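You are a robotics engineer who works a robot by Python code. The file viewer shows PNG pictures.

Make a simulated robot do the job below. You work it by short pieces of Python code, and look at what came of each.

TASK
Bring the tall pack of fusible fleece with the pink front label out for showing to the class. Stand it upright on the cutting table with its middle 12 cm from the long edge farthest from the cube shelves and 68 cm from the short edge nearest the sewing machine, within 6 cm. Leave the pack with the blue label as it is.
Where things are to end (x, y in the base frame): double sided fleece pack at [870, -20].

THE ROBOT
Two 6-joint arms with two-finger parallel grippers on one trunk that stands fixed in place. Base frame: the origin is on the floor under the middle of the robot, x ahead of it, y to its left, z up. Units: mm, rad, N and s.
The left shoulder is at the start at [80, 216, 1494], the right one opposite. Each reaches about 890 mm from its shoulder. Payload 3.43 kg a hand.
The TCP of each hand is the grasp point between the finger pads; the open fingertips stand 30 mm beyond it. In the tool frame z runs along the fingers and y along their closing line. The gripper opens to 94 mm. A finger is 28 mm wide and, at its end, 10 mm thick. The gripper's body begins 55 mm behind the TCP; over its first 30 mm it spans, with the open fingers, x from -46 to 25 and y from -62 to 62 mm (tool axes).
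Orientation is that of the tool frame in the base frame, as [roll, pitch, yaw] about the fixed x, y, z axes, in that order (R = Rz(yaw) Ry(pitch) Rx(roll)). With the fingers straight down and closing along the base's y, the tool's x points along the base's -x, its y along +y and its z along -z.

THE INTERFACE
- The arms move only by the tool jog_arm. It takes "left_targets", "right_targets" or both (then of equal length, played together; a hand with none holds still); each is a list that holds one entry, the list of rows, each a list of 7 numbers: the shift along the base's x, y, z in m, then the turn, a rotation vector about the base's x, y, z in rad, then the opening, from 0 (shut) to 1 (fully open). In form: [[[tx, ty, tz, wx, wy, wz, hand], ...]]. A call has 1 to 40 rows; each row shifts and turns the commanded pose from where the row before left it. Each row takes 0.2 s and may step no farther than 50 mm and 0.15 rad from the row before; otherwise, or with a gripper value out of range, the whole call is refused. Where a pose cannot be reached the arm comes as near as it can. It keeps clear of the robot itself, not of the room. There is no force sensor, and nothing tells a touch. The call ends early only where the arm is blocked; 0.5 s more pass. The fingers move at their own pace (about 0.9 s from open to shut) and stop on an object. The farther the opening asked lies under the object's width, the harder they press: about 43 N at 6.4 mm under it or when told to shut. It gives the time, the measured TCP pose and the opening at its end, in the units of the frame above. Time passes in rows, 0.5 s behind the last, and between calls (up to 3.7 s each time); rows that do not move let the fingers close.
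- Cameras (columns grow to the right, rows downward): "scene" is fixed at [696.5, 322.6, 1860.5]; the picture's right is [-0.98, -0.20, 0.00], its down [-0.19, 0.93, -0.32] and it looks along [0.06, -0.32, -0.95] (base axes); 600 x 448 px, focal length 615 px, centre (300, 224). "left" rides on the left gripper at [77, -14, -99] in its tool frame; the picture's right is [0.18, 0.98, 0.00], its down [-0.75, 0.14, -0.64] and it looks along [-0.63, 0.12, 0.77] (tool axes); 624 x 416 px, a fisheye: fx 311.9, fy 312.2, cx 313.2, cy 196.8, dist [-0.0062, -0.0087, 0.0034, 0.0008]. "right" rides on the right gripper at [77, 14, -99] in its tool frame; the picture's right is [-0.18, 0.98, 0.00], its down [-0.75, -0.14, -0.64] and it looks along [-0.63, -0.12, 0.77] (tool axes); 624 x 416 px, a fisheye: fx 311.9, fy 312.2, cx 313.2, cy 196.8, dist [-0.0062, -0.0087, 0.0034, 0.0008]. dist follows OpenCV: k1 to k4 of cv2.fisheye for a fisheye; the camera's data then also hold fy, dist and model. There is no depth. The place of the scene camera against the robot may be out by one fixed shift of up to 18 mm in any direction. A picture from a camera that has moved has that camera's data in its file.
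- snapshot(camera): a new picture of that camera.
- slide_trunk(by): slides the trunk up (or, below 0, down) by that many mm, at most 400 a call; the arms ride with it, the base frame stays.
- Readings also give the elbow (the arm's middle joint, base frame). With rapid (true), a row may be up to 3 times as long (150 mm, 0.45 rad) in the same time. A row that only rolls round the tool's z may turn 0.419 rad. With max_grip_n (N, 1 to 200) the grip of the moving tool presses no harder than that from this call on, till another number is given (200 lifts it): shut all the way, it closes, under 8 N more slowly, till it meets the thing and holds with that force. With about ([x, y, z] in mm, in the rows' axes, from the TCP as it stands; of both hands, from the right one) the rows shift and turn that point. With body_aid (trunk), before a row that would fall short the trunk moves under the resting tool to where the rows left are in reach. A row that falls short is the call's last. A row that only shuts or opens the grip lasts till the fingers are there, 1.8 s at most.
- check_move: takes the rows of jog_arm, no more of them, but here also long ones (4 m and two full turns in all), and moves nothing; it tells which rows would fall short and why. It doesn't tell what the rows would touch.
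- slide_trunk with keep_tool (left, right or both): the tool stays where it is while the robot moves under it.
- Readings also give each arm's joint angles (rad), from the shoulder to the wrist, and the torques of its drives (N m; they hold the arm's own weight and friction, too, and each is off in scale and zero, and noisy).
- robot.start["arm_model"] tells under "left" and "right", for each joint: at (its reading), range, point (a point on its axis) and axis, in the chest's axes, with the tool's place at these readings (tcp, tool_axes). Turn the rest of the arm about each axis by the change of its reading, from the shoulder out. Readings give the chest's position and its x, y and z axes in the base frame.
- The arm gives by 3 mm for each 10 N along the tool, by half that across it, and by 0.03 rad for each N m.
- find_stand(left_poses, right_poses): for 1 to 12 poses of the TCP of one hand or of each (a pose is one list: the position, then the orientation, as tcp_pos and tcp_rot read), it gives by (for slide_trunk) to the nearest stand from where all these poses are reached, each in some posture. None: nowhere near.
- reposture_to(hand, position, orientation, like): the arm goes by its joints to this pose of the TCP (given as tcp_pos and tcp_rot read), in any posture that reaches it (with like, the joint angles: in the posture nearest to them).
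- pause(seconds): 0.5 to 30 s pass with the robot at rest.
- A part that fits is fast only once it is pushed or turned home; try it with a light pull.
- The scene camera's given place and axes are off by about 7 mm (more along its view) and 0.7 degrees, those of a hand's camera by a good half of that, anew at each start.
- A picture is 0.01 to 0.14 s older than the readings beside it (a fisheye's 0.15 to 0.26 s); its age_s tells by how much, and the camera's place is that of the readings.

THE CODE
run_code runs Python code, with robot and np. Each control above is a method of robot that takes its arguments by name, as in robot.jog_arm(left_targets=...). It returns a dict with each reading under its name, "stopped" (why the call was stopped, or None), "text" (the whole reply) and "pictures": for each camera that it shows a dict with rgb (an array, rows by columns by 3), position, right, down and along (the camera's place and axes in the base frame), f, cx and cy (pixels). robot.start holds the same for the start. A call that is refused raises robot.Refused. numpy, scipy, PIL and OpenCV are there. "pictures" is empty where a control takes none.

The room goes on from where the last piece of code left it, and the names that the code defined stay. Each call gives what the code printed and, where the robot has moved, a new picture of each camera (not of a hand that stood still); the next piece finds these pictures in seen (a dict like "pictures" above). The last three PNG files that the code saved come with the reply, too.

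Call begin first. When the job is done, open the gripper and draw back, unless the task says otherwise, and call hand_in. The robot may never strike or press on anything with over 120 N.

Request:
begin()

```text
The code runs in /workdir/runs/start0.
clock: 0.0
left_tcp_pos: [683.1, 214.7, 1170.9]
left_tcp_rot: [-3.14, -0.001, -3.14]
left_grip_width: 94.1
left_joint angles: [0.0, 0.85, 0.0, 1.134, 0.0, -1.984, 0.0]
left_joint torques: [0.68, 20.33, -0.44, 6.22, -0.2, -0.1, -0.11]
left_elbow: [377.9, 215.7, 1281.0]
right_tcp_pos: [681.8, -215.6, 1162.5]
right_tcp_rot: [-3.14, 0.001, 3.141]
right_grip_width: 93.9
right_joint angles: [0.0, 0.841, 0.0, 1.122, 0.0, -1.963, 0.0]
right_joint torques: [1.91, 22.56, -1.06, 6.67, -0.08, 0.12, -0.16]
right_elbow: [374.2, -217.8, 1278.5]
trunk travel left (down, up): [-825.0, 15.0]
chest position: [0.9, 0.1, 1493.6]
chest axes: [[1.0, 0.0, -0.0003], [0.0, 1.0, 0.0], [0.0003, 0.0, 1.0]]
at 0 s; pictures: scene, right, left
```

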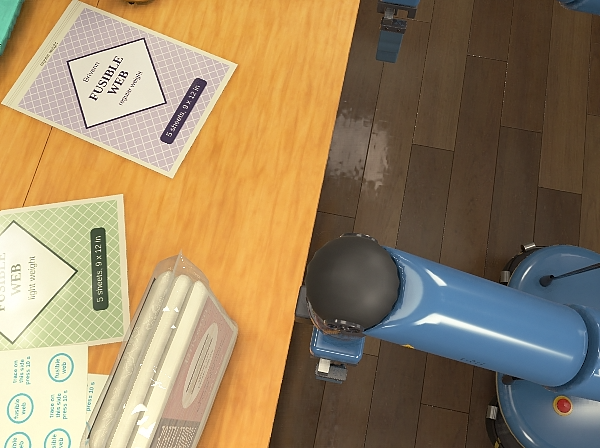

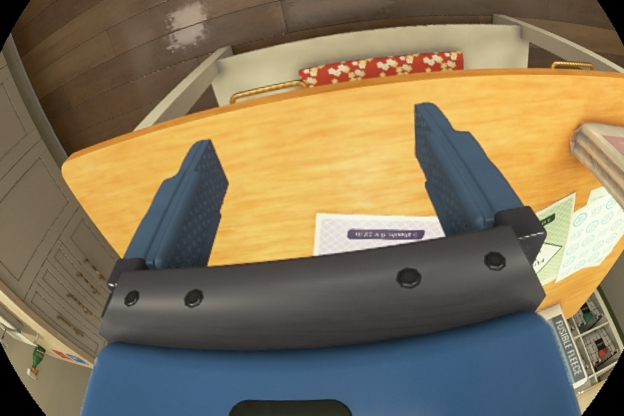

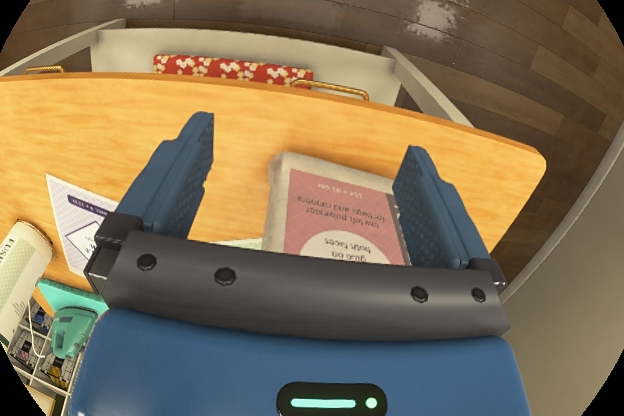

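```python
from PIL import Image
import cv2, json
s=robot.start
print(s.keys())
for k,v in s['pictures'].items():
    print(k,{a:(b if a!='rgb' else b.shape) for a,b in v.items()})
print(s['arm_model'])
for k,v in s['pictures'].items():
    im=Image.fromarray(v['rgb']); im.resize((im.width*2,im.height*2),Image.LANCZOS).save(f'{k}0.png')
```

```text
dict_keys(['stopped', 'text', 'clock', 'left_tcp_pos', 'left_tcp_rot', 'left_grip_width', 'left_joint angles', 'left_joint torques', 'left_elbow', 'right_tcp_pos', 'right_tcp_rot', 'right_grip_width', 'right_joint angles', 'right_joint torques', 'right_elbow', 'trunk travel left (down, up)', 'chest position', 'chest axes', 'pictures', 'arm_model'])
scene {'position': array([ 696.5,  322.6, 1860.5]), 'right': array([-0.9806, -0.1961,  0.    ]), 'down': array([-0.1855,  0.9279, -0.3234]), 'along': array([ 0.0634, -0.3171, -0.9463]), 'f': 615.4, 'cx': 300.0, 'cy': 224.0, 'age_s': 0.05, 'rgb': (448, 600, 3)}
right {'position': array([ 604.8, -201.4, 1261.5]), 'right': array([ 0.1847,  0.9828, -0.0015]), 'down': array([ 0.7531, -0.1406,  0.6427]), 'along': array([ 0.6315, -0.1198, -0.766 ]), 'f': 311.9, 'cx': 313.2, 'cy': 196.8, 'fy': 312.2, 'dist': array([-0.0062, -0.0087,  0.0034,  0.0008]), 'model': 'fisheye', 'age_s': 0.181, 'rgb': (416, 624, 3)}
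left {'position': array([ 605.6,  200.6, 1270.4]), 'right': array([-1.848e-01,  9.828e-01, -5.000e-04]), 'down': array([0.7542, 0.1421, 0.641 ]), 'along': array([ 0.6301,  0.1181, -0.7675]), 'f': 311.9, 'cx': 313.2, 'cy': 196.8, 'fy': 312.2, 'dist': array([-0.0062, -0.0087,  0.0034,  0.0008]), 'model': 'fisheye', 'age_s': 0.226, 'rgb': (416, 624, 3)}
{'left': {'at': [0.00017, 0.84928, 0.0, 1.13446, 0.00017, -1.98392, 0.00035], 'range': [[-1.8675, 1.8675], [-1.15192, 2.16421], [0.0, 0.0], [0.03491, 2.56563], [-2.86234, 2.86234], [-2.00713, 2.00713], [-3.00197, 3.00197]], 'point': [[79.4, 215.6, 102.1], [79.5, 215.6, 0.2], [161.1, 215.6, -71.5], [376.1, 215.7, -211.3], [484.1, 215.7, -204.3], [681.8, 215.7, -117.6], [681.8, 215.7, -187.6]], 'axis': [[-0.0003, 0.0, 1.0], [0.0001, -1.0, 0.0], [0.0, 0.0, 0.0], [0.0001, -1.0, 0.0], [-0.9158, -0.0001, -0.4016], [0.0, -1.0, 0.0002], [-0.0002, 0.0002, 1.0]], 'slides': [False, False, False, False, False, False, False], 'tcp': [681.9, 215.6, -322.6], 'tool_axes': [[-1.0, -0.0003, -0.0002], [-0.0003, 1.0, -0.0002], [0.0002, -0.0002, -1.0]]}, 'right': {'at': [0.0, 0.84142, 0.0, 1.12277, -0.00017, -1.96419, 0.0], 'range': [[-1.8675, 1.8675], [-1.15192, 2.16421], [0.0, 0.0], [0.03491, 2.56563], [-2.86234, 2.86234], [-2.00713, 2.00713], [-3.00197, 3.00197]], 'point': [[79.4, -215.6, 102.1], [79.5, -215.6, 0.2], [160.6, -215.6, -72.2], [374.5, -215.6, -213.6], [482.5, -215.7, -208.7], [681.9, -215.7, -125.9], [681.9, -215.7, -195.9]], 'axis': [[0.0003, 0.0, -1.0], [0.0, -1.0, 0.0], [0.0, 0.0, 0.0], [0.0, -1.0, 0.0], [0.9234, 0.0, 0.3838], [-0.0001, -1.0, 0.0001], [0.0004, -0.0001, -1.0]], 'slides': [False, False, False, False, False, False, False], 'tcp': [682.0, -215.7, -330.9], 'tool_axes': [[-1.0, 0.0, -0.0004], [0.0, 1.0, -0.0001], [0.0004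, -0.0001, -1.0]]}}
at 0 s; pictures: scene0.png, right0.png, left0.png
```

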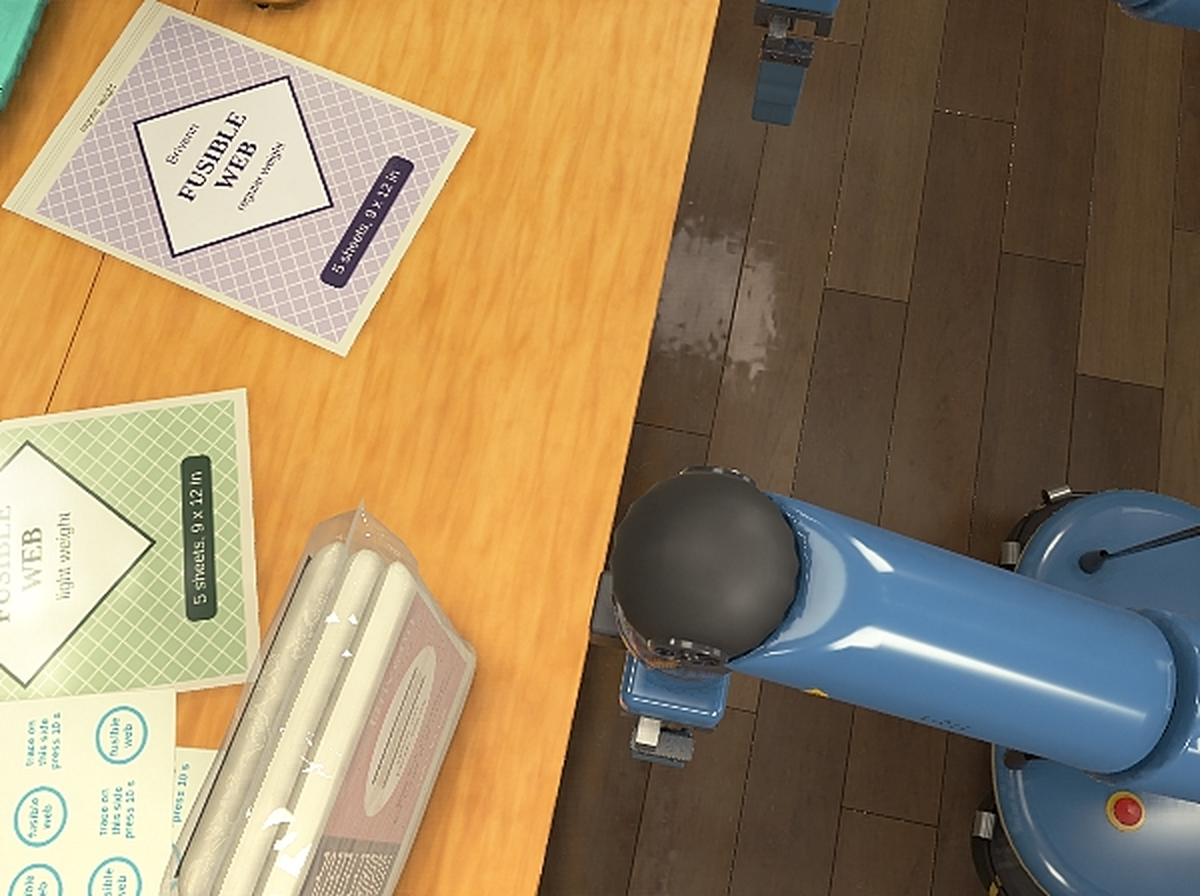

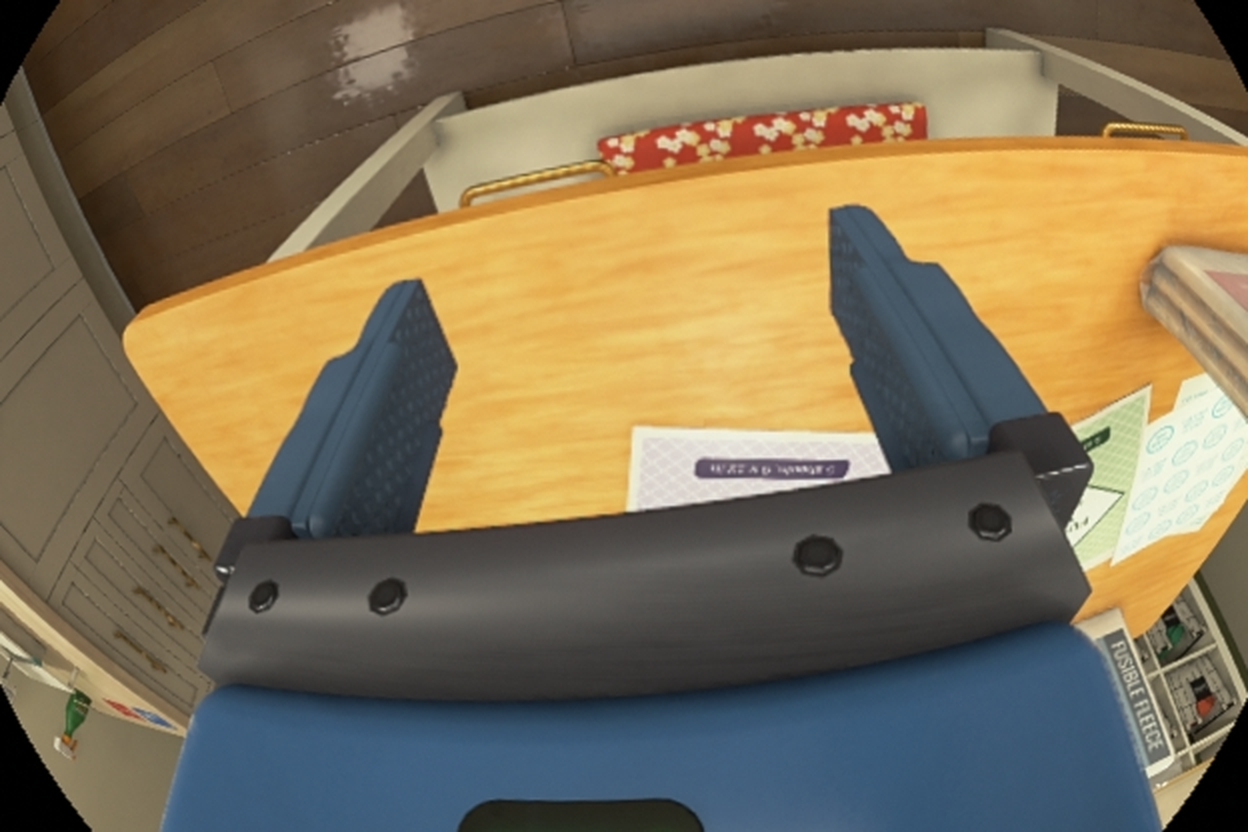

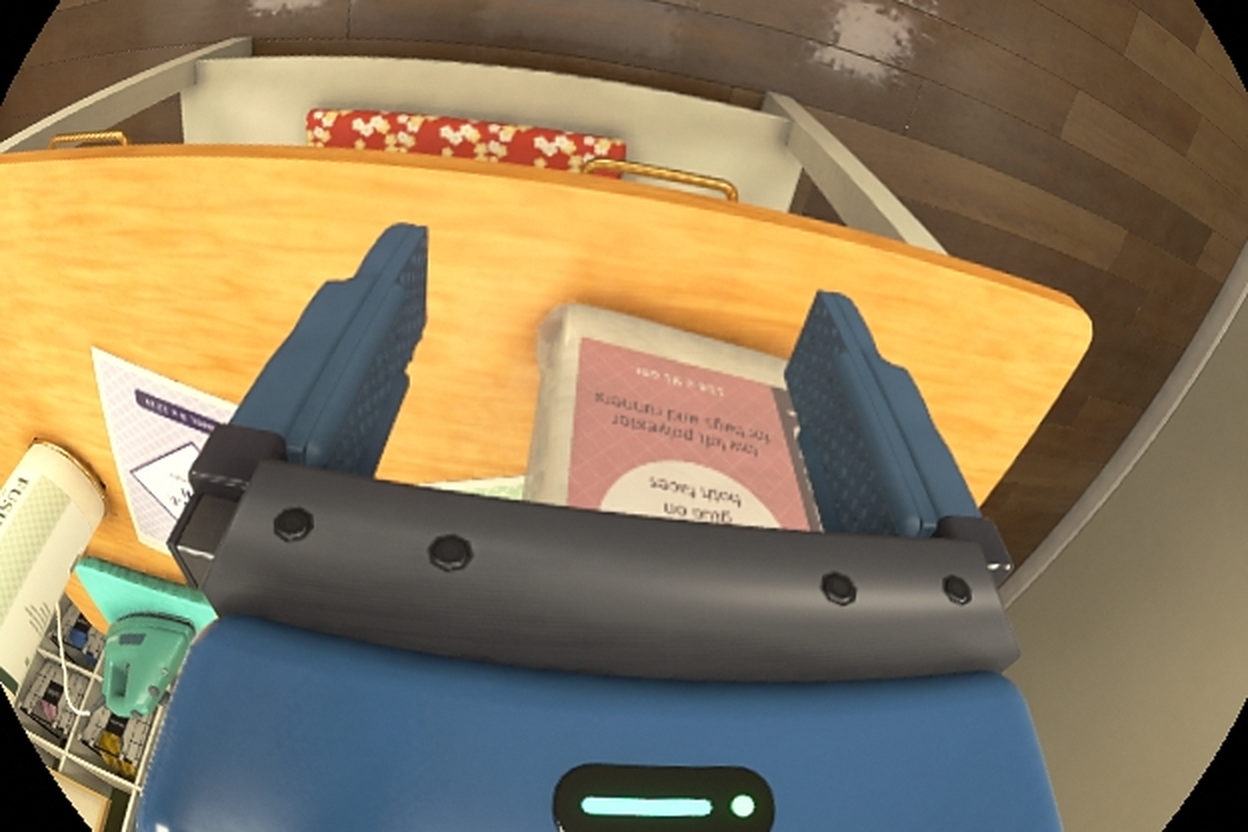

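```python
from scipy.spatial.transform import Rotation as Rot
np.set_printoptions(precision=1,suppress=True)
def ray(c,u,v):
    if c.get('model')=='fisheye':
        K=np.array([[c['f'],0,c['cx']],[0,c['fy'],c['cy']],[0,0,1]])
        x=(u-c['cx'])/c['f']; y=(v-c['cy'])/c['fy']; td=np.hypot(x,y); th=td; k=c['dist']
        for i in range(30):
            th=td/(1+k[0]*th**2+k[1]*th**4+k[2]*th**6+k[3]*th**8)
        d=np.array([x/td*np.sin(th),y/td*np.sin(th),np.cos(th)])
    else:
        d=np.array([(u-c['cx'])/c['f'],(v-c['cy'])/c['f'],1.])
    w=d[0]*c['right']+d[1]*c['down']+d[2]*c['along']
    return np.array(c['position'],float),w/np.linalg.norm(w)
def proj(c,P):
    p=np.array(P,float)-c['position']; d=np.array([p@c['right'],p@c['down'],p@c['along']])
    if c.get('model')=='fisheye':
        r=np.hypot(d[0],d[1]); th=np.arctan2(r,d[2]); k=c['dist']
        td=th*(1+k[0]*th**2+k[1]*th**4+k[2]*th**6+k[3]*th**8)
        return np.array([c['cx']+c['f']*td*d[0]/r,c['cy']+c['fy']*td*d[1]/r])
    return np.array([c['cx']+c['f']*d[0]/d[2],c['cy']+c['f']*d[1]/d[2]])
def onz(c,u,v,z):
    o,d=ray(c,u,v); return o+d*(z-o[2])/d[2]
def tri(*obs):
    A=np.zeros((3,3));b=np.zeros(3);R=[]
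    for c,u,v in obs:
        o,d=ray(c,u,v);M=np.eye(3)-np.outer(d,d);A+=M;b+=M@o;R.append((o,M))
    p=np.linalg.solve(A,b)
    return p,[round(float(np.linalg.norm(M@(p-o))),1) for o,M in R]
P0=robot.start['pictures'];S,L,R_=P0['scene'],P0['left'],P0['right']
print('purple corner near right',tri((S,237.5,64),(R_,316.5,213)))
print('purple corner near left',tri((S,173,178),(L,46.5,173.5)))
print('green corner',tri((S,123,194.5),(R_,575.5,192.5)))
for z in (880,900,920):
    print(z,'edge',onz(S,359,0,z),onz(S,270,447,z), 'corners', onz(L,546,160,z),onz(R_,62,165,z))
```

```text
purple corner near right (array([ 923.9, -259.9,  919.3]), [5.1, 5.1])
purple corner near left (array([ 873.1,  -25.4, 1055.6]), [81.6, 81.6])
green corner (array([ 932.7,   91.8, 1043.6]), [75.2, 75.2])
880 edge [ 740.2 -474.6  880. ] [737.1 349.1 880. ] corners [761.6 661.9 880. ] [ 755.3 -713.1  880. ]
900 edge [ 739.3 -458.3  900. ] [736.2 348.5 900. ] corners [753.6 638.3 900. ] [ 747.4 -686.2  900. ]
920 edge [ 738.4 -442.   920. ] [735.4 348.  920. ] corners [745.6 614.6 920. ] [ 739.5 -659.4  920. ]
at 0 s; pictures: none, as the robot has not moved
```

```python
print('purple corner near right',tri((S,237.5,64),(R_,316.5,213),(L,46.5,173.5)))
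print('green corner',tri((S,130,340),(R_,575.5,192.5)))
zt=915
for n,(u,v) in dict(p1=(237.5,64),p2=(173,178),p3=(2,103),p4=(75,0),g1=(123,194.5),g2=(130,340),packbase=(238,328),packbase2=(197,447)).items():
    print(n,onz(S,u,v,zt))
print('label bottom right corner', tri((S,233,331),(L,290.5,169)))
print(onz(L,285,152,zt),onz(L,393,179,zt))
im=Image.fromarray(S['rgb']).crop((60,230,280,448)); im.resize((im.width*5,im.height*5),Image.LANCZOS).save('a.png')
```

```text
purple corner near right (array([ 932.7, -259.9,  910.1]), [10.3, 4.4, 9.6])
green corner (array([975.3, 241.2, 914.8]), [2.5, 2.5])
p1 [ 928.1 -267.8  915. ]
p2 [983.2 -32.2 915. ]
p3 [1312.1 -110.8  915. ]
p4 [1255.  -342.8  915. ]
g1 [1056.4   12.6  915. ]
g2 [977.5 240.  915. ]
packbase [820.1 189.9 915. ]
packbase2 [839.  368.8 915. ]
label bottom right corner (array([817.4, 208.1, 970.2]), [5.0, 5.0])
[827.7 203.8 915. ] [842.9 362.7 915. ]
at 0 s; pictures: a.png
```

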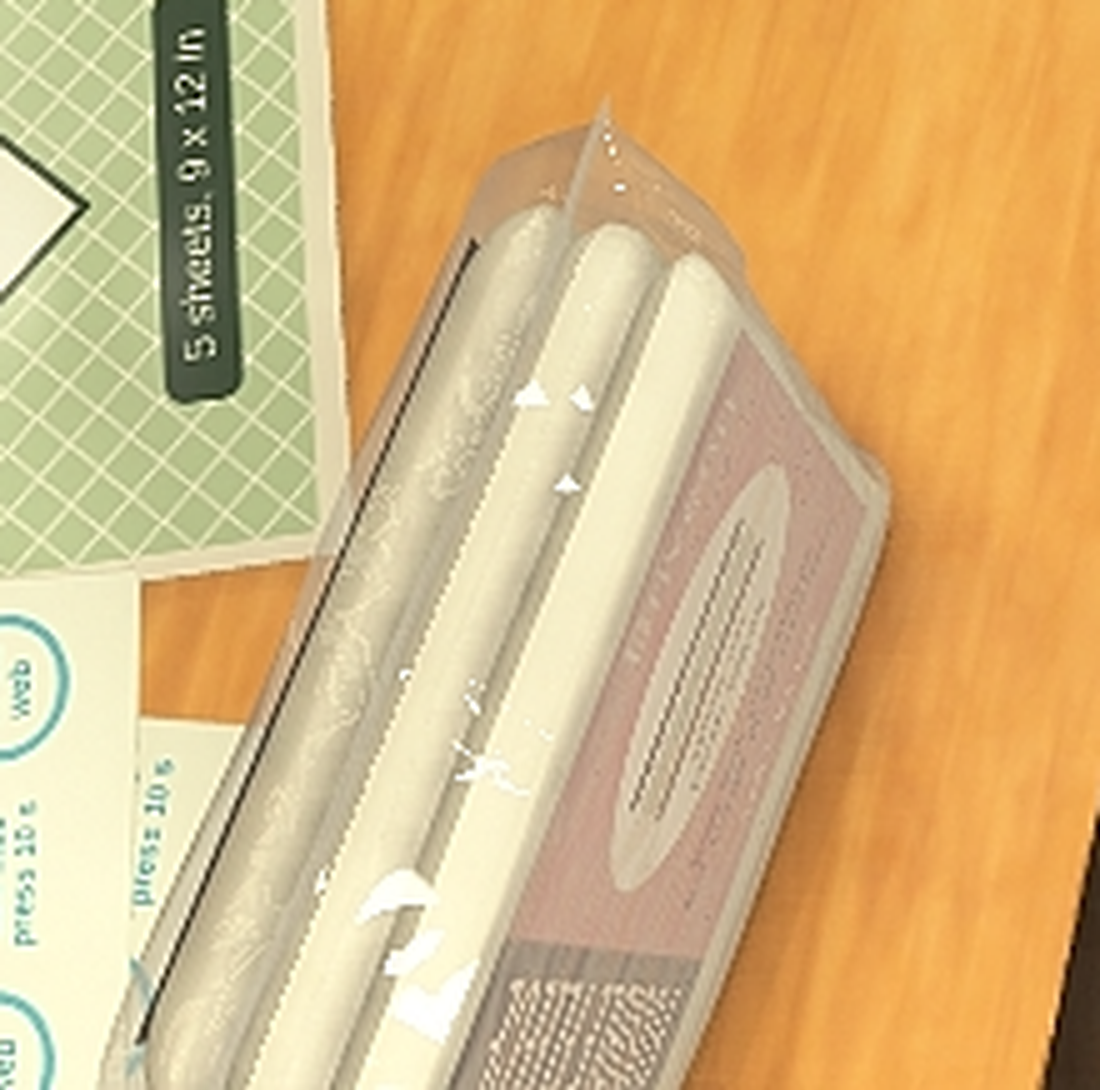

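```python
state={'r':robot.start}
def pose(h):
    r=state['r']; return np.array(r[h+'_tcp_pos'],float),Rot.from_euler('xyz',r[h+'_tcp_rot'])
grip={'left':1.,'right':1.}
RD=Rot.from_matrix(np.diag([-1.,1,-1]))
def ori(yaw,pitch,roll=0):
    # pitch: degrees forward from straight down; yaw about base z; roll about tool z
    return Rot.from_euler('z',yaw,degrees=True)*Rot.from_euler('y',-pitch,degrees=True)*RD*Rot.from_euler('z',roll,degrees=True)
def plan(tg,step=35,astep=0.1):
    n=1;D={}
    for h,(p,R) in tg.items():
        p0,R0=pose(h); dp=np.array(p,float)-p0; dr=(R*R0.inv()).as_rotvec() if R is not None else np.zeros(3)
        D[h]=(dp,dr); n=max(n,int(np.ceil(np.linalg.norm(dp)/step)),int(np.ceil(np.linalg.norm(dr)/astep)))
    return {h+'_targets':[[[*map(float,dp/n/1000),*map(float,dr/n),float(grip[h])]]*n] for h,(dp,dr) in D.items()}
def show(r):
    state['r']=r
    print('stopped',r['stopped'])
    for h in ('left','right'):
        print(h,r[h+'_tcp_pos'],r[h+'_tcp_rot'],'w',r[h+'_grip_width'],'q',r[h+'_joint angles'],'t',r[h+'_joint torques'],'el',r[h+'_elbow'])
    print('chest',r['chest position'])
def go(tg,step=35,astep=0.1,**kw):
    r=robot.jog_arm(**plan(tg,step,astep),**kw); show(r); return r
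def chk(tg,**kw):
    r=robot.check_move(**plan(tg,**kw)); print(r['text'])
tg={'left':((560,300,1330),ori(0,32)),'right':((600,-170,1290),ori(45,35))}
chk(tg)
```

```text
left hand would fall short: row 1, 2, 3, 4, 5, 6, 7, 8, 9, 10 (row 1: joint 5 at its end (1 is at the shoulder); short by 11.0 mm and 0.017 rad; no clear posture reaches the last pose from here; it does with the tool turned by [0.0, -0.262, 0.0] rad about the base axes; with body_aid the robot looks for a place from which the rows are in reach)
right hand would fall short: row 3, 4, 5, 6, 8, 10 (row 3: joint 5 at its end (1 is at the shoulder); short by 17.0 mm and 0.105 rad; no clear posture reaches the last pose from here; it does with the tool turned by [-0.157, -0.157, -0.157] rad about the base axes; with body_aid the robot looks for a place from which the rows are in reach)
at 0 s; pictures: scene
```

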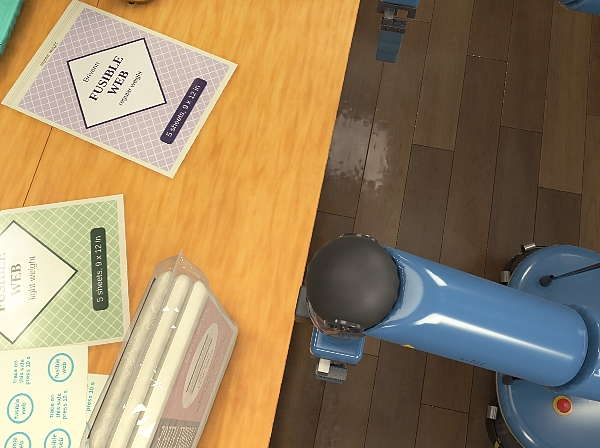

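```python
from scipy.optimize import least_squares
AM=robot.start['arm_model']
def fk(h,q,cz=1493.6,full=False):
    m=AM[h]; Rr=np.eye(3); t=np.zeros(3); pts=[]
    for i in range(7):
        a=np.array(m['axis'][i]); p=np.array(m['point'][i])
        pts.append(Rr@p+t+np.array([0.9,0,cz]))
        if np.linalg.norm(a)<.5: continue
        Ri=Rot.from_rotvec(a/np.linalg.norm(a)*(q[i]-m['at'][i])).as_matrix()
        t=t+Rr@(p-Ri@p); Rr=Rr@Ri
    P=Rr@np.array(m['tcp'])+t+np.array([0.9,0,cz]); T=Rr@np.array(m['tool_axes']).T
    return (P,Rot.from_matrix(T),pts) if full else (P,Rot.from_matrix(T))
idx=[0,1,3,4,5,6]
def ik(h,p,R,cz=None,q0=None):
    if cz is None: cz=state['r']['chest position'][2]
    if q0 is None: q0=state['r'][h+'_joint angles']
    rg=np.array(AM[h]['range'])[idx]; rg[2,0]=0.22
    def f(x):
        q=np.zeros(7);q[idx]=x;P,T=fk(h,q,cz)
        return np.r_[P-np.array(p),300*(T*R.inv()).as_rotvec()]
    s=least_squares(f,np.clip(np.array(q0)[idx],rg[:,0]+1e-3,rg[:,1]-1e-3),bounds=(rg[:,0],rg[:,1]))
    q=np.zeros(7);q[idx]=s.x
    return q,float(np.linalg.norm(s.fun))
np.set_printoptions(precision=2,suppress=True)
for h,p,R in [('left',(600,300,1300),ori(0,50)),('left',(640,300,1270),ori(0,45)),('left',(620,300,1250),ori(0,40)),('right',(660,-120,1260),ori(45,45)),('right',(680,-100,1250),ori(45,50))]:
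    print(h,p,ik(h,p,R))
```

```text
left (600, 300, 1300) (array([ 0.23,  0.41,  0.  ,  2.2 ,  0.18, -1.75, -0.12]), 1.213917932602621e-12)
left (640, 300, 1270) (array([ 0.2 ,  0.47,  0.  ,  2.  ,  0.14, -1.7 , -0.12]), 6.953085551897762e-12)
left (620, 300, 1250) (array([ 0.2 ,  0.44,  0.  ,  2.02,  0.13, -1.78, -0.13]), 1.1862090887713752e-11)
right (660, -120, 1260) (array([ 0.01,  0.57,  0.  ,  1.79,  0.54, -1.72, -0.54]), 3.053184825337505e-13)
right (680, -100, 1250) (array([-0.01,  0.55,  0.  ,  1.72,  0.57, -1.57, -0.56]), 2.6390527326564044e-13)
at 0 s; pictures: none, as the robot has not moved
```

```python
tg={'left':((590,300,1280),ori(0,48)),'right':((660,-120,1260),ori(45,48))}
chk(tg)
r=go(tg)
```

```text
every row is in reach
stopped None
left [587.4, 300.2, 1281.4] [-3.14, 0.837, 3.141] w 94.1 q [0.234, 0.37, 0.0, 2.211, 0.178, -1.754, -0.126] t [2.01, 12.34, 0.04, 4.81, -0.15, 0.79, -0.07] el [242.9, 254.4, 1169.3]
right [660.0, -119.9, 1260.2] [3.139, 0.836, -2.361] w 93.9 q [0.026, 0.545, 0.0, 1.794, 0.574, -1.669, -0.55] t [1.46, 17.18, -0.59, 6.06, 0.45, 0.99, -0.11] el [300.8, -220.6, 1201.1]
chest [-0.5, 0.9, 1493.3]
at 3 s; pictures: scene, right, left
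```

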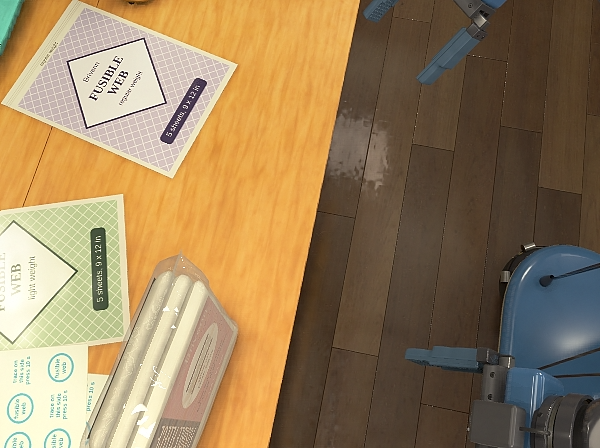

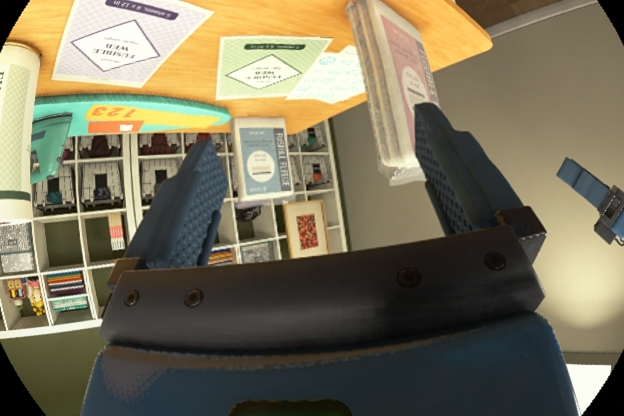

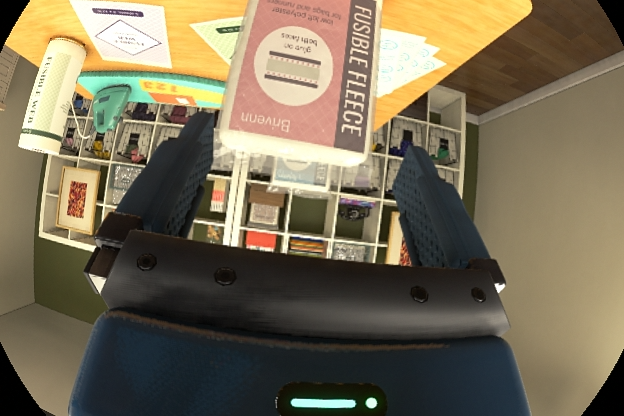

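```python
V1=dict(seen)
def crop(c,box,k,name,grid=20):
    from PIL import ImageDraw
    im=Image.fromarray(c['rgb']).crop(box); im=im.resize((im.width*k,im.height*k),Image.BICUBIC)
    d=ImageDraw.Draw(im)
    if grid:
        for u in range((box[0]//grid+1)*grid,box[2],grid):
            x=(u-box[0]+.5)*k; d.line([x,0,x,8],fill=(255,0,0)); d.text((x+2,8),str(u),fill=(255,0,0))
        for v in range((box[1]//grid+1)*grid,box[3],grid):
            y=(v-box[1]+.5)*k; d.line([0,y,8,y],fill=(255,0,0)); d.text((10,y-4),str(v),fill=(255,0,0))
    im.save(name)
crop(V1['left'],(190,0,410,220),5,'a.png'); crop(V1['right'],(320,0,480,200),5,'b.png')
```

```text
at 3 s; pictures: a.png, b.png
```

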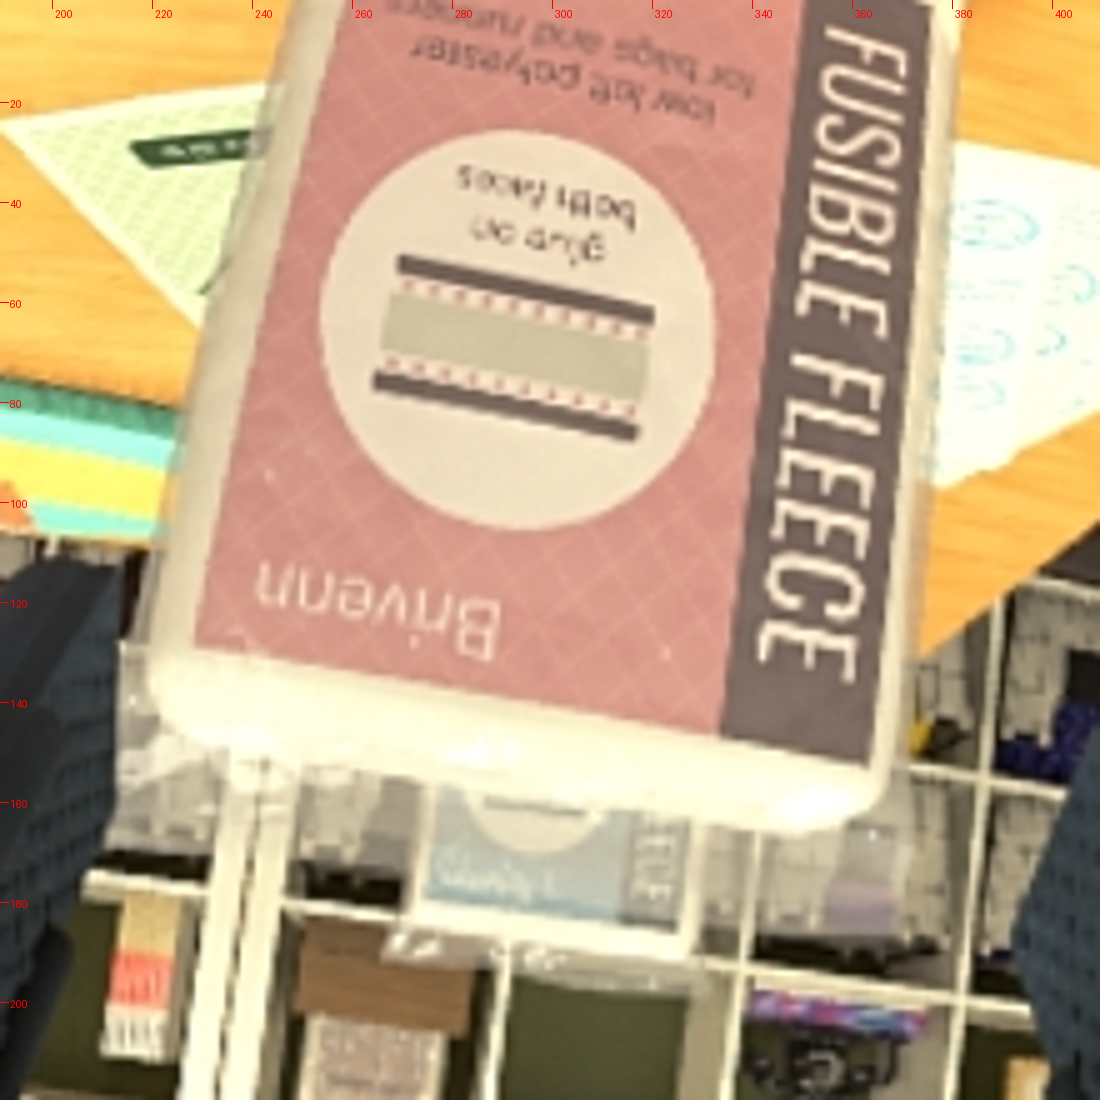

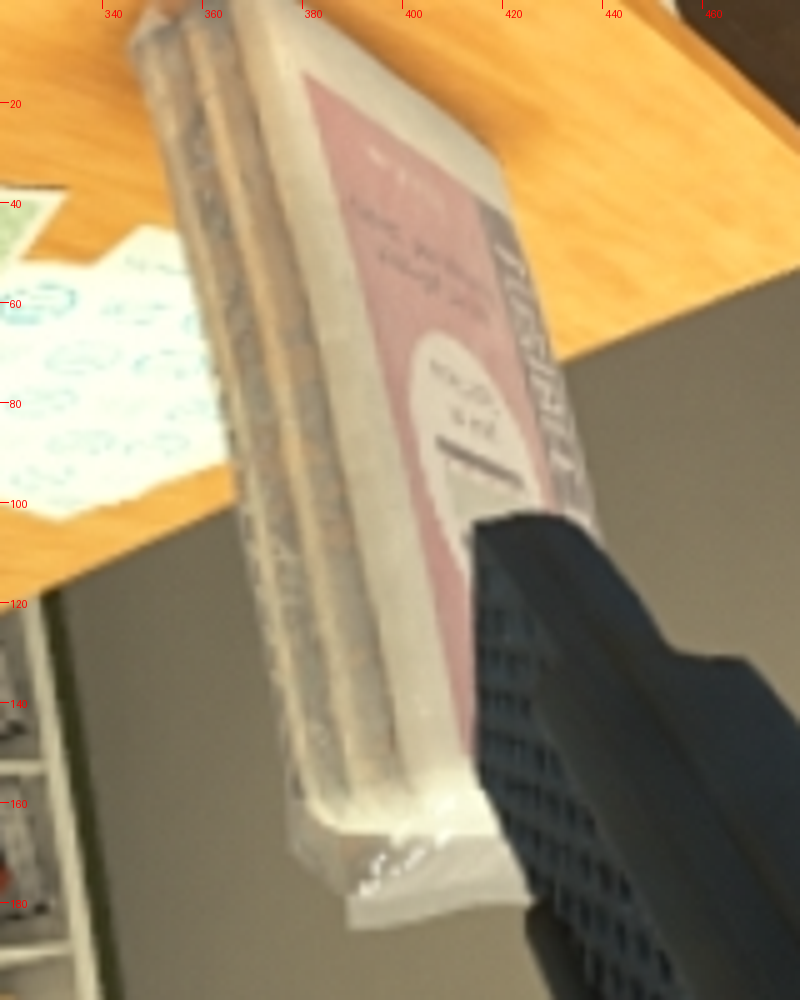

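```python
L1,R1=V1['left'],V1['right']
print('lab top R',tri((S,208.5,295.1),(L1,228.5,128.5)))
print('lab top grey',tri((S,161.5,416.9),(L1,333.5,146.5)))
print('lab bot R',tri((S,232.7,331.5),(L,290,169),(R1,380.1,13.5)),tri((L,290,169),(R1,380.1,13.5)))
print('lab bot grey',tri((S,200.5,421.5),(R1,415.1,38.5),(L,386,193)),tri((R1,415.1,38.5),(L,386,193)))
print('fin corner',tri((S,180.9,248.5),(R1,389.1,184.9)))
print('circle centre',tri((L1,293,65),(S,199.5,365)))
print('green corner', tri((S,123,194.5),(L1,189.5,24)))
print('base', onz(R1,345,8,915),onz(R1,419,30,915))
```

```text
lab top R (array([ 821.06,  210.41, 1212.44]), [6.9, 6.9])
lab top grey (array([ 835.46,  339.7 , 1211.47]), [6.1, 6.1])
lab bot R (array([822.03, 206.96, 953.29]), [5.2, 7.2, 4.3]) (array([827.13, 213.35, 946.54]), [4.0, 4.0])
lab bot grey (array([835.9 , 336.89, 955.55]), [3.7, 3.9, 5.6]) (array([841.16, 345.34, 948.52]), [3.1, 3.1])
fin corner (array([ 850.61,  170.14, 1248.14]), [3.3, 3.3])
circle centre (array([ 828.57,  274.79, 1115.16]), [5.1, 5.1])
green corner (array([1051.93,   24.2 ,  930.37]), [6.5, 6.5])
base [872.3  179.42 915.  ] [836.97 373.49 915.  ]
at 3 s; pictures: none, as the robot has not moved
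```

```python
RL=ori(-30,90,-90); RR=ori(36,90,90)
print(RL.as_matrix(),RR.as_matrix())
def tcp_for(contact,R,xo=12):
    M=R.as_matrix(); return np.array(contact)-30*M[:,2]-xo*M[:,0]
cz=1175
for nm,cl,cr in [('start',(872,388,1090),(851,192,1090)),('pre',(878,430,1090),(846,150,1090)),('mid',(876,230,1115),(855,35,1115)),('end',(881,79,1090),(860,-117,1090)),('endopen',(886,125,1090),(855,-165,1090))]:
    pl=tcp_for(cl,RL);pr=tcp_for(cr,RR)
    print(nm,pl,ik('left',pl,RL,cz,[0.3,1,0,1,-1,-1,0]),pr,ik('right',pr,RR,cz,[0,1,0,1,1,-1,0]))
tg={'left':((690,470,1410),RL),'right':((700,-20,1410),RR)}
print(ik('left',*tg['left']),ik('right',*tg['right']))
chk(tg)
```

```text
[[-0.5   0.    0.87]
 [-0.87  0.   -0.5 ]
 [-0.   -1.    0.  ]] [[-0.59  0.    0.81]
 [ 0.81  0.    0.59]
 [-0.    1.   -0.  ]]
start [ 852.02  413.39 1090.  ] (array([ 0.47,  1.16,  0.  ,  0.61,  1.44, -1.  ,  0.23]), 1.7593010359402847e-13) [ 833.78  164.66 1090.  ] (array([-0.42,  1.03,  0.  ,  0.87,  0.58, -0.39,  1.02]), 3.390423532465276e-13)
pre [ 858.02  455.39 1090.  ] (array([ 0.52,  1.35,  0.  ,  0.22,  1.57, -1.02, -0.  ]), 10.34879003979097) [ 828.78  122.66 1090.  ] (array([-0.36,  0.95,  0.  ,  1.04,  0.6 , -0.49,  1.03]), 2.8383148558249256e-13)
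mid [ 856.02  255.39 1115.  ] (array([ 0.23,  0.96,  0.  ,  1.11,  1.11, -0.88,  0.67]), 2.574891317007608e-13) [ 837.78    7.66 1115.  ] (array([-0.17,  0.91,  0.  ,  1.2 ,  0.76, -0.69,  0.94]), 8.091550660326e-13)
end [ 861.02  104.39 1090.  ] (array([-0.01,  0.89,  0.  ,  1.16,  0.88, -0.69,  0.82]), 3.2163680298521804e-13) [ 842.78 -144.34 1090.  ] (array([ 0.08,  0.87,  0.  ,  1.19,  1.06, -0.84,  0.69]), 2.1291336608983332e-13)
endopen [ 866.02  150.39 1090.  ] (array([ 0.06,  0.91,  0.  ,  1.12,  0.98, -0.73,  0.73]), 3.7646646165500566e-13) [ 837.78 -192.34 1090.  ] (array([ 0.16,  0.88,  0.  ,  1.19,  1.13, -0.9 ,  0.65]), 6.863533518918388e-13)
(array([ 0.69,  0.77,  0.  ,  1.41,  1.36, -1.28,  0.64]), 3.057224430800731e-13) (array([-0.16,  0.54,  0.  ,  1.86,  0.6 , -0.92,  1.18]), 2.736509457308717e-13)
every row is in reach
at 3 s; pictures: scene
```

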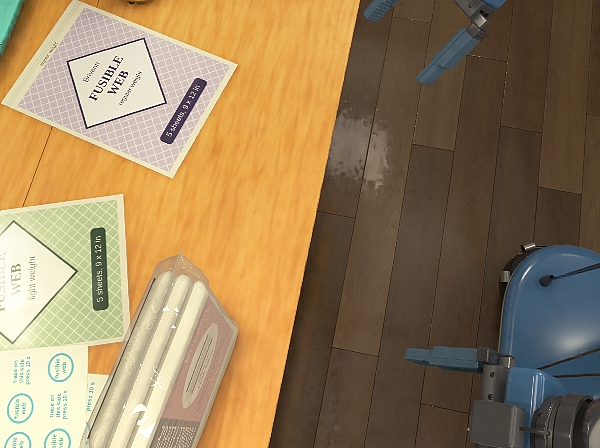

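```python
RL=ori(-22,90,-90)
tg={'left':((680,450,1410),RL),'right':((690,0,1410),RR)}
chk(tg)
r=go(tg)
r=robot.slide_trunk(by=-320); show(r)
```

```text
every row is in reach
stopped None
left [681.9, 452.1, 1408.4] [-1.576, 0.002, -1.951] w 94.1 q [0.649, 0.656, 0.0, 1.625, 1.194, -1.173, 0.787] t [1.98, 18.65, 0.08, 5.27, 0.62, 0.86, -0.05] el [279.8, 367.2, 1226.1]
right [690.4, 1.0, 1408.3] [1.569, 0.004, 2.199] w 93.9 q [-0.213, 0.524, 0.0, 1.878, 0.541, -0.904, 1.211] t [1.07, 17.4, -0.96, 6.68, 0.18, 1.22, -0.09] el [290.2, -172.9, 1199.2]
chest [0.7, 0.2, 1494.2]
stopped None
left [681.9, 450.6, 1088.7] [-1.574, 0.002, -1.951] w 94.1 q [0.649, 0.654, 0.0, 1.625, 1.194, -1.171, 0.784] t [1.01, 17.5, -0.79, 5.38, 0.58, 0.77, -0.11] el [280.8, 368.0, 910.6]
right [690.7, 0.5, 1088.9] [1.567, 0.007, 2.198] w 93.9 q [-0.211, 0.522, 0.0, 1.876, 0.543, -0.901, 1.208] t [1.72, 17.06, -0.88, 6.42, 0.29, 1.3, -0.11] el [284.5, -171.4, 879.4]
chest [-0.0, -0.8, 1175.8]
at 12 s; pictures: scene, right, left
```

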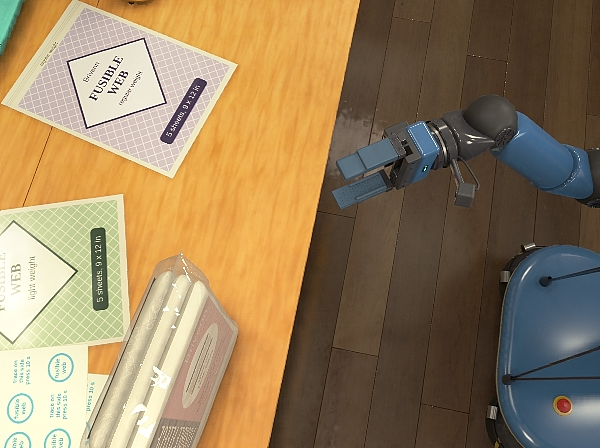

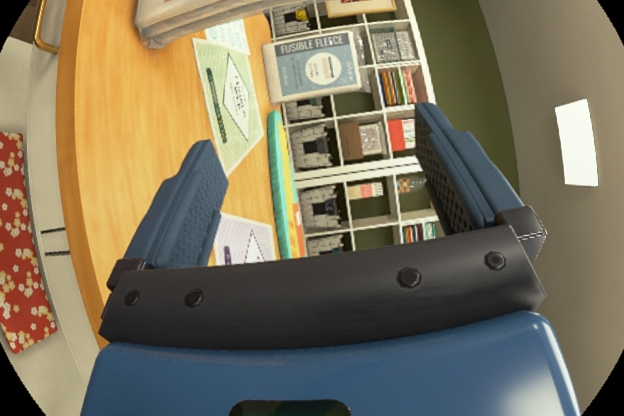

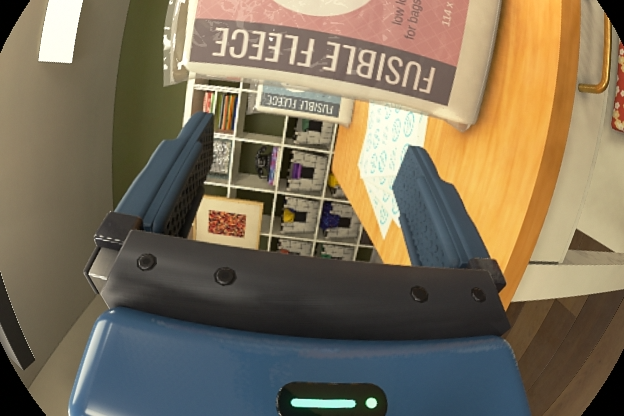

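```python
V2=dict(seen)
from PIL import ImageDraw
def tips(h,w=None):
    p,R=pose(h);M=R.as_matrix(); w=state['r'][h+'_grip_width'] if w is None else w
    return [p+M@np.array([x,s*(w/2+t),30]) for s in (1,-1) for x in (14,-14) for t in (0,10)]
def overlay(c,pts,box,k,name,lines=()):
    crop(c,box,k,name); im=Image.open(name); d=ImageDraw.Draw(im)
    f=lambda P:tuple((proj(c,P)-np.array(box[:2])+.5)*k)
    for P in pts:
        x,y=f(P); d.ellipse([x-3,y-3,x+3,y+3],outline=(255,0,0))
    for A,B in lines:
        d.line([f(np.array(A)+(np.array(B)-np.array(A))*t) for t in np.linspace(0,1,20)],fill=(0,0,255))
    im.save(name)
overlay(V2['scene'],tips('right'),(310,100,490,230),6,'a.png')
overlay(V2['left'],tips('left'),(140,0,520,200),3,'b.png')
overlay(V2['right'],tips('right'),(110,0,490,200),3,'c.png')
```

```text
at 12 s; pictures: a.png, b.png, c.png
```

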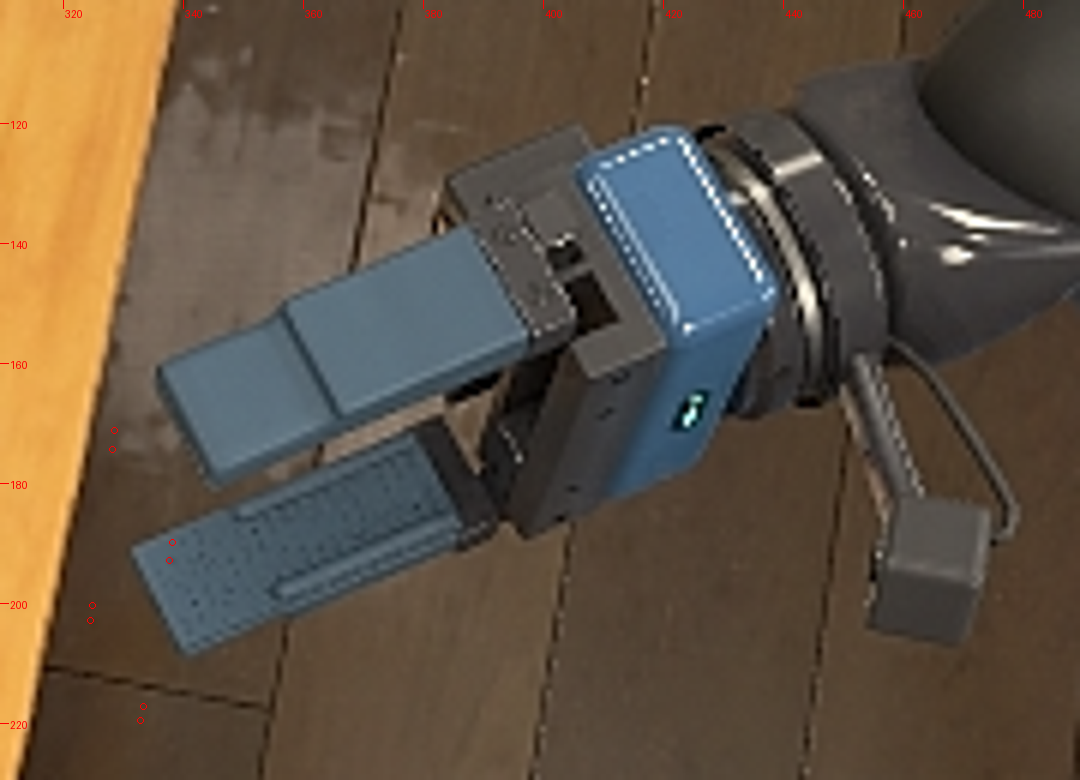

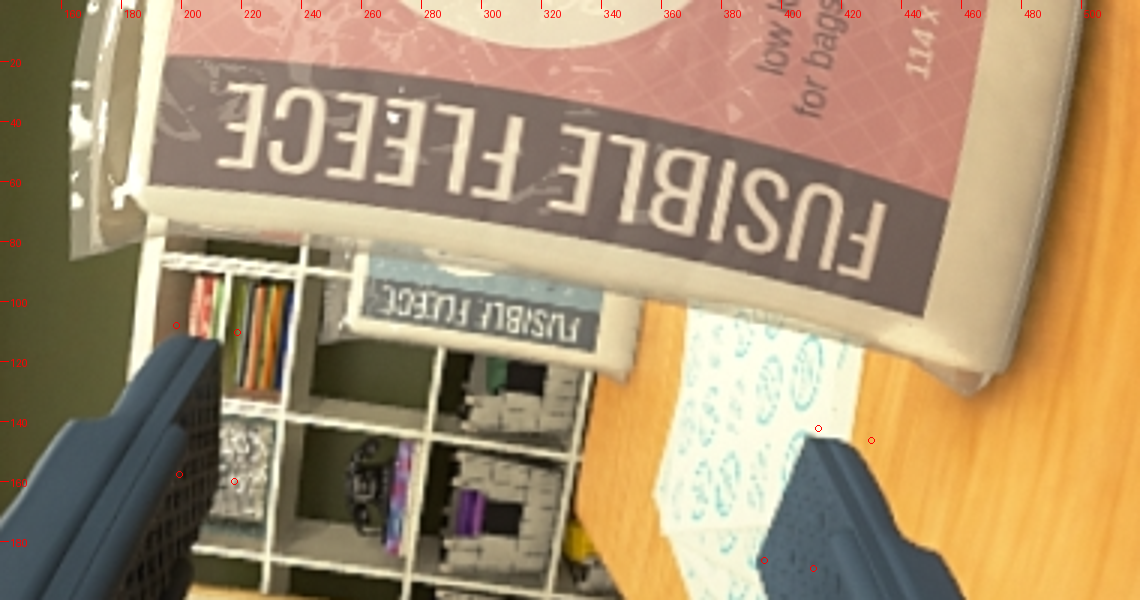

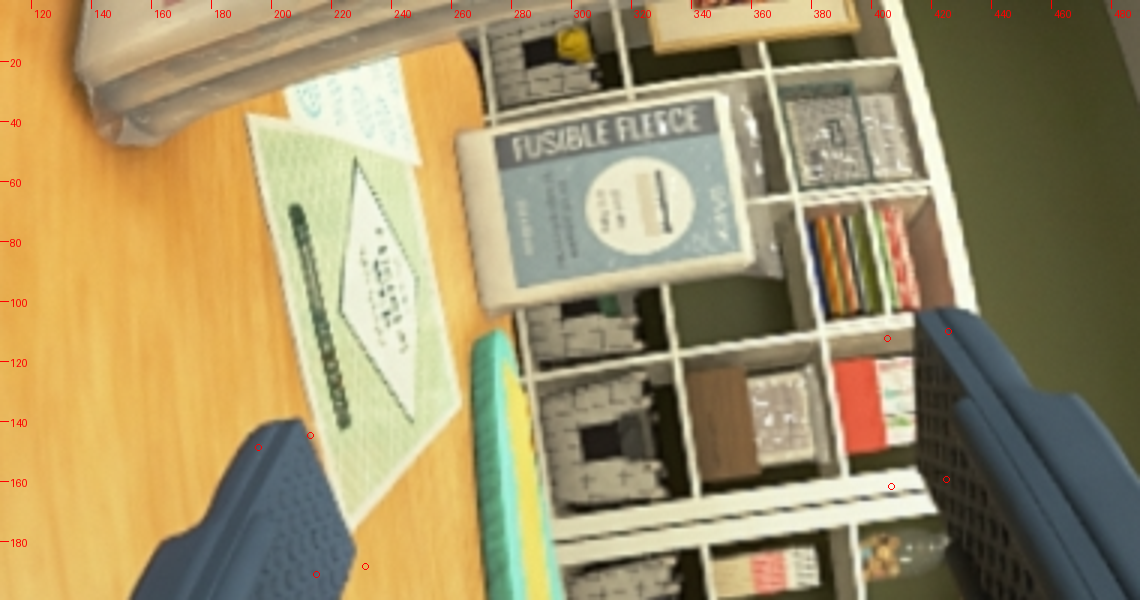

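```python
def adj(c,x):
    # x: 3 shift in the camera's axes, 3 turn (rad) in the camera's axes
    M=np.c_[c['right'],c['down'],c['along']]; M2=M@Rot.from_rotvec(x[3:]).as_matrix()
    d=dict(c); d['position']=np.array(c['position'])+M@x[:3]; d['right'],d['down'],d['along']=M2.T; return d
def tp(h,x,y,z,r=None):
    r=r or state['r']; return np.array(r[h+'_tcp_pos'])+Rot.from_euler('xyz',r[h+'_tcp_rot']).apply([x,y,z])
S2,L2,R2=V2['scene'],V2['left'],V2['right']
known=[('s',S,tp('right',-14,55,30),335.7,160.8),('s',S,tp('right',14,55,30),345,179.2),('s',S,tp('right',-14,-47,30),331.5,190.8),('s',S,tp('right',14,-47,30),340,208.7),
 ('l',L2,tp('left',14,-47,30),213,113),('l',L2,tp('left',14,47,30),408.5,145.3),('l',L2,tp('left',-14,47,30),392,189),
 ('r',R2,tp('right',14,-47,30),209.5,139.5),('r',R2,tp('right',-14,-47,30),228,183),('r',R2,tp('right',14,47,30),415,103)]
obs={
'labTR':[('s',S,208.5,295.1),('l',L1,228.5,128.5)],
'labTG':[('s',S,161.5,416.9),('l',L1,333.5,146.5),('l',L2,195,18.3)],
'labTL':[('l',L1,363,153),('l',L2,189,60.5)],
'labBR':[('s',S,232.7,331.5),('l',L,290,169),('r',R1,380.1,13.5)],
'labBG':[('s',S,200.5,421.5),('r',R1,415.1,38.5),('l',L,386,193),('l',L2,455.8,66)],
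'labBL':[('l',L2,447,105.5),('r',R1,421,43)],
'finR':[('s',S,180.9,248.5),('r',R1,389.1,184.9)],
'purR':[('s',S,237.5,64),('r',R_,316.5,213),('l',L,46.5,173.5)],
'grL':[('s',S,130,340),('r',R_,575.5,192.5),('r',R2,191.8,37.3),('r',R1,332.5,36.7)],
'grR':[('s',S,123,194.5),('l',L1,189.5,24),('r',R2,226,176)],
}
def bundle():
    names=list(obs); X0=np.r_[np.zeros(18),np.concatenate([tri(*[(c,u,v) for _,c,u,v in obs[n]])[0] for n in names])]
    ci={'s':0,'l':6,'r':12}
    def f(X):
        e=[]
        for t,c,P,u,v in known: e+=list((proj(adj(c,X[ci[t]:ci[t]+6]),P)-[u,v])/1.5)
        for i,n in enumerate(names):
            for t,c,u,v in obs[n]: e+=list(proj(adj(c,X[ci[t]:ci[t]+6]),X[18+3*i:21+3*i])-[u,v])
        e+=list(X[:3]/12)+list(X[3:6]/.009)
        for o in (6,12): e+=list(X[o:o+3]/3)+list(X[o+3:o+6]/.006)
        return np.array(e)
    s=least_squares(f,X0,loss='soft_l1',x_scale='jac'); X=s.x
    print('rms',np.sqrt(np.mean(s.fun**2)),'max',np.abs(s.fun).max())
    cal={t:X[o:o+6] for t,o in ci.items()}
    for t in cal: print(t,cal[t][:3],np.degrees(cal[t][3:]))
    pts={n:X[18+3*i:21+3*i] for i,n in enumerate(names)}
    for n in pts: print(n,pts[n])
    return cal,pts
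cal,pts=bundle()
```

```text
rms 0.6567701740437949 max 2.8915662759597383
s [-8.88 13.02  0.15] [-0.03 -0.02 -0.01]
l [ 1.52  0.46 -0.62] [0.67 0.04 0.18]
r [-1.76  1.9   8.67] [ 0.01  0.28 -0.07]
labTR [ 827.09  217.15 1205.61]
labTG [ 844.06  348.18 1202.9 ]
labTL [ 852.46  389.15 1203.96]
labBR [827.72 215.06 946.56]
labBG [842.84 347.71 948.12]
labBL [853.47 389.08 944.64]
finR [ 858.79  183.13 1248.03]
purR [ 937.31 -258.6   901.41]
grL [987.13 252.78 901.91]
grR [1063.16   26.71  909.58]
at 12 s; pictures: none, as the robot has not moved
```

```python
a=np.radians(8); U=np.array([np.sin(a),np.cos(a),0]); N=np.array([np.cos(a),-np.sin(a),0])
C=np.array([873,298,1075.]); HW=102
pl=tcp_for(C+U*(HW+38)-N*30,RL,14); pr=tcp_for(C-U*(HW+45)-N*10,RR,14)
print(pl,pr,ik('left',pl,RL),ik('right',pr,RR))
tg={'left':((pl[0]-80,pl[1]+5,pl[2]),RL),'right':((pr[0]-60,pr[1]-20,pr[2]),RR)}
chk(tg); r=go(tg,step=25)
V3={k:robot.snapshot(camera=k)['pictures'][k] for k in ('left','right')}
tg={'left':(pl,RL),'right':(pr,RR)}
chk(tg); r=go(tg,step=15)
```

```text
[ 840.21  465.03 1075.  ] [ 826.6   124.86 1075.  ] (array([ 0.52,  1.09,  0.  ,  0.7 ,  1.4 , -0.92,  0.28]), 3.802185640559083e-13) (array([-0.36,  0.93,  0.  ,  1.03,  0.62, -0.47,  1.  ]), 3.5505432236799733e-13)
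every row is in reach
stopped None
left [762.5, 470.8, 1073.6] [-1.576, 0.0, -1.957] w 94.1 q [0.593, 0.834, 0.0, 1.22, 1.264, -1.056, 0.565] t [1.02, 20.2, -0.38, 6.04, 0.6, 0.65, 0.03] el [327.3, 380.3, 958.0]
right [767.9, 104.5, 1078.3] [1.575, 0.001, 2.201] w 93.9 q [-0.365, 0.742, 0.0, 1.417, 0.45, -0.642, 1.197] t [1.49, 21.9, -0.8, 7.27, 0.22, 1.09, -0.17] el [335.0, -116.5, 935.6]
chest [0.2, -0.9, 1175.7]
every row is in reach
stopped None
left [836.4, 464.2, 1075.6] [-1.562, -0.002, -1.958] w 94.1 q [0.52, 1.073, 0.0, 0.733, 1.401, -0.925, 0.293] t [0.96, 23.37, -0.07, 6.8, 0.69, 0.43, -0.02] el [370.4, 380.0, 1035.5]
right [823.8, 125.2, 1071.1] [1.572, -0.005, 2.201] w 93.9 q [-0.363, 0.922, 0.0, 1.037, 0.623, -0.468, 1.007] t [1.91, 23.68, -1.05, 8.39, 0.16, 0.98, -0.12] el [374.2, -107.7, 985.2]
chest [0.2, -0.6, 1175.7]
at 16 s; pictures: scene, right, left
```

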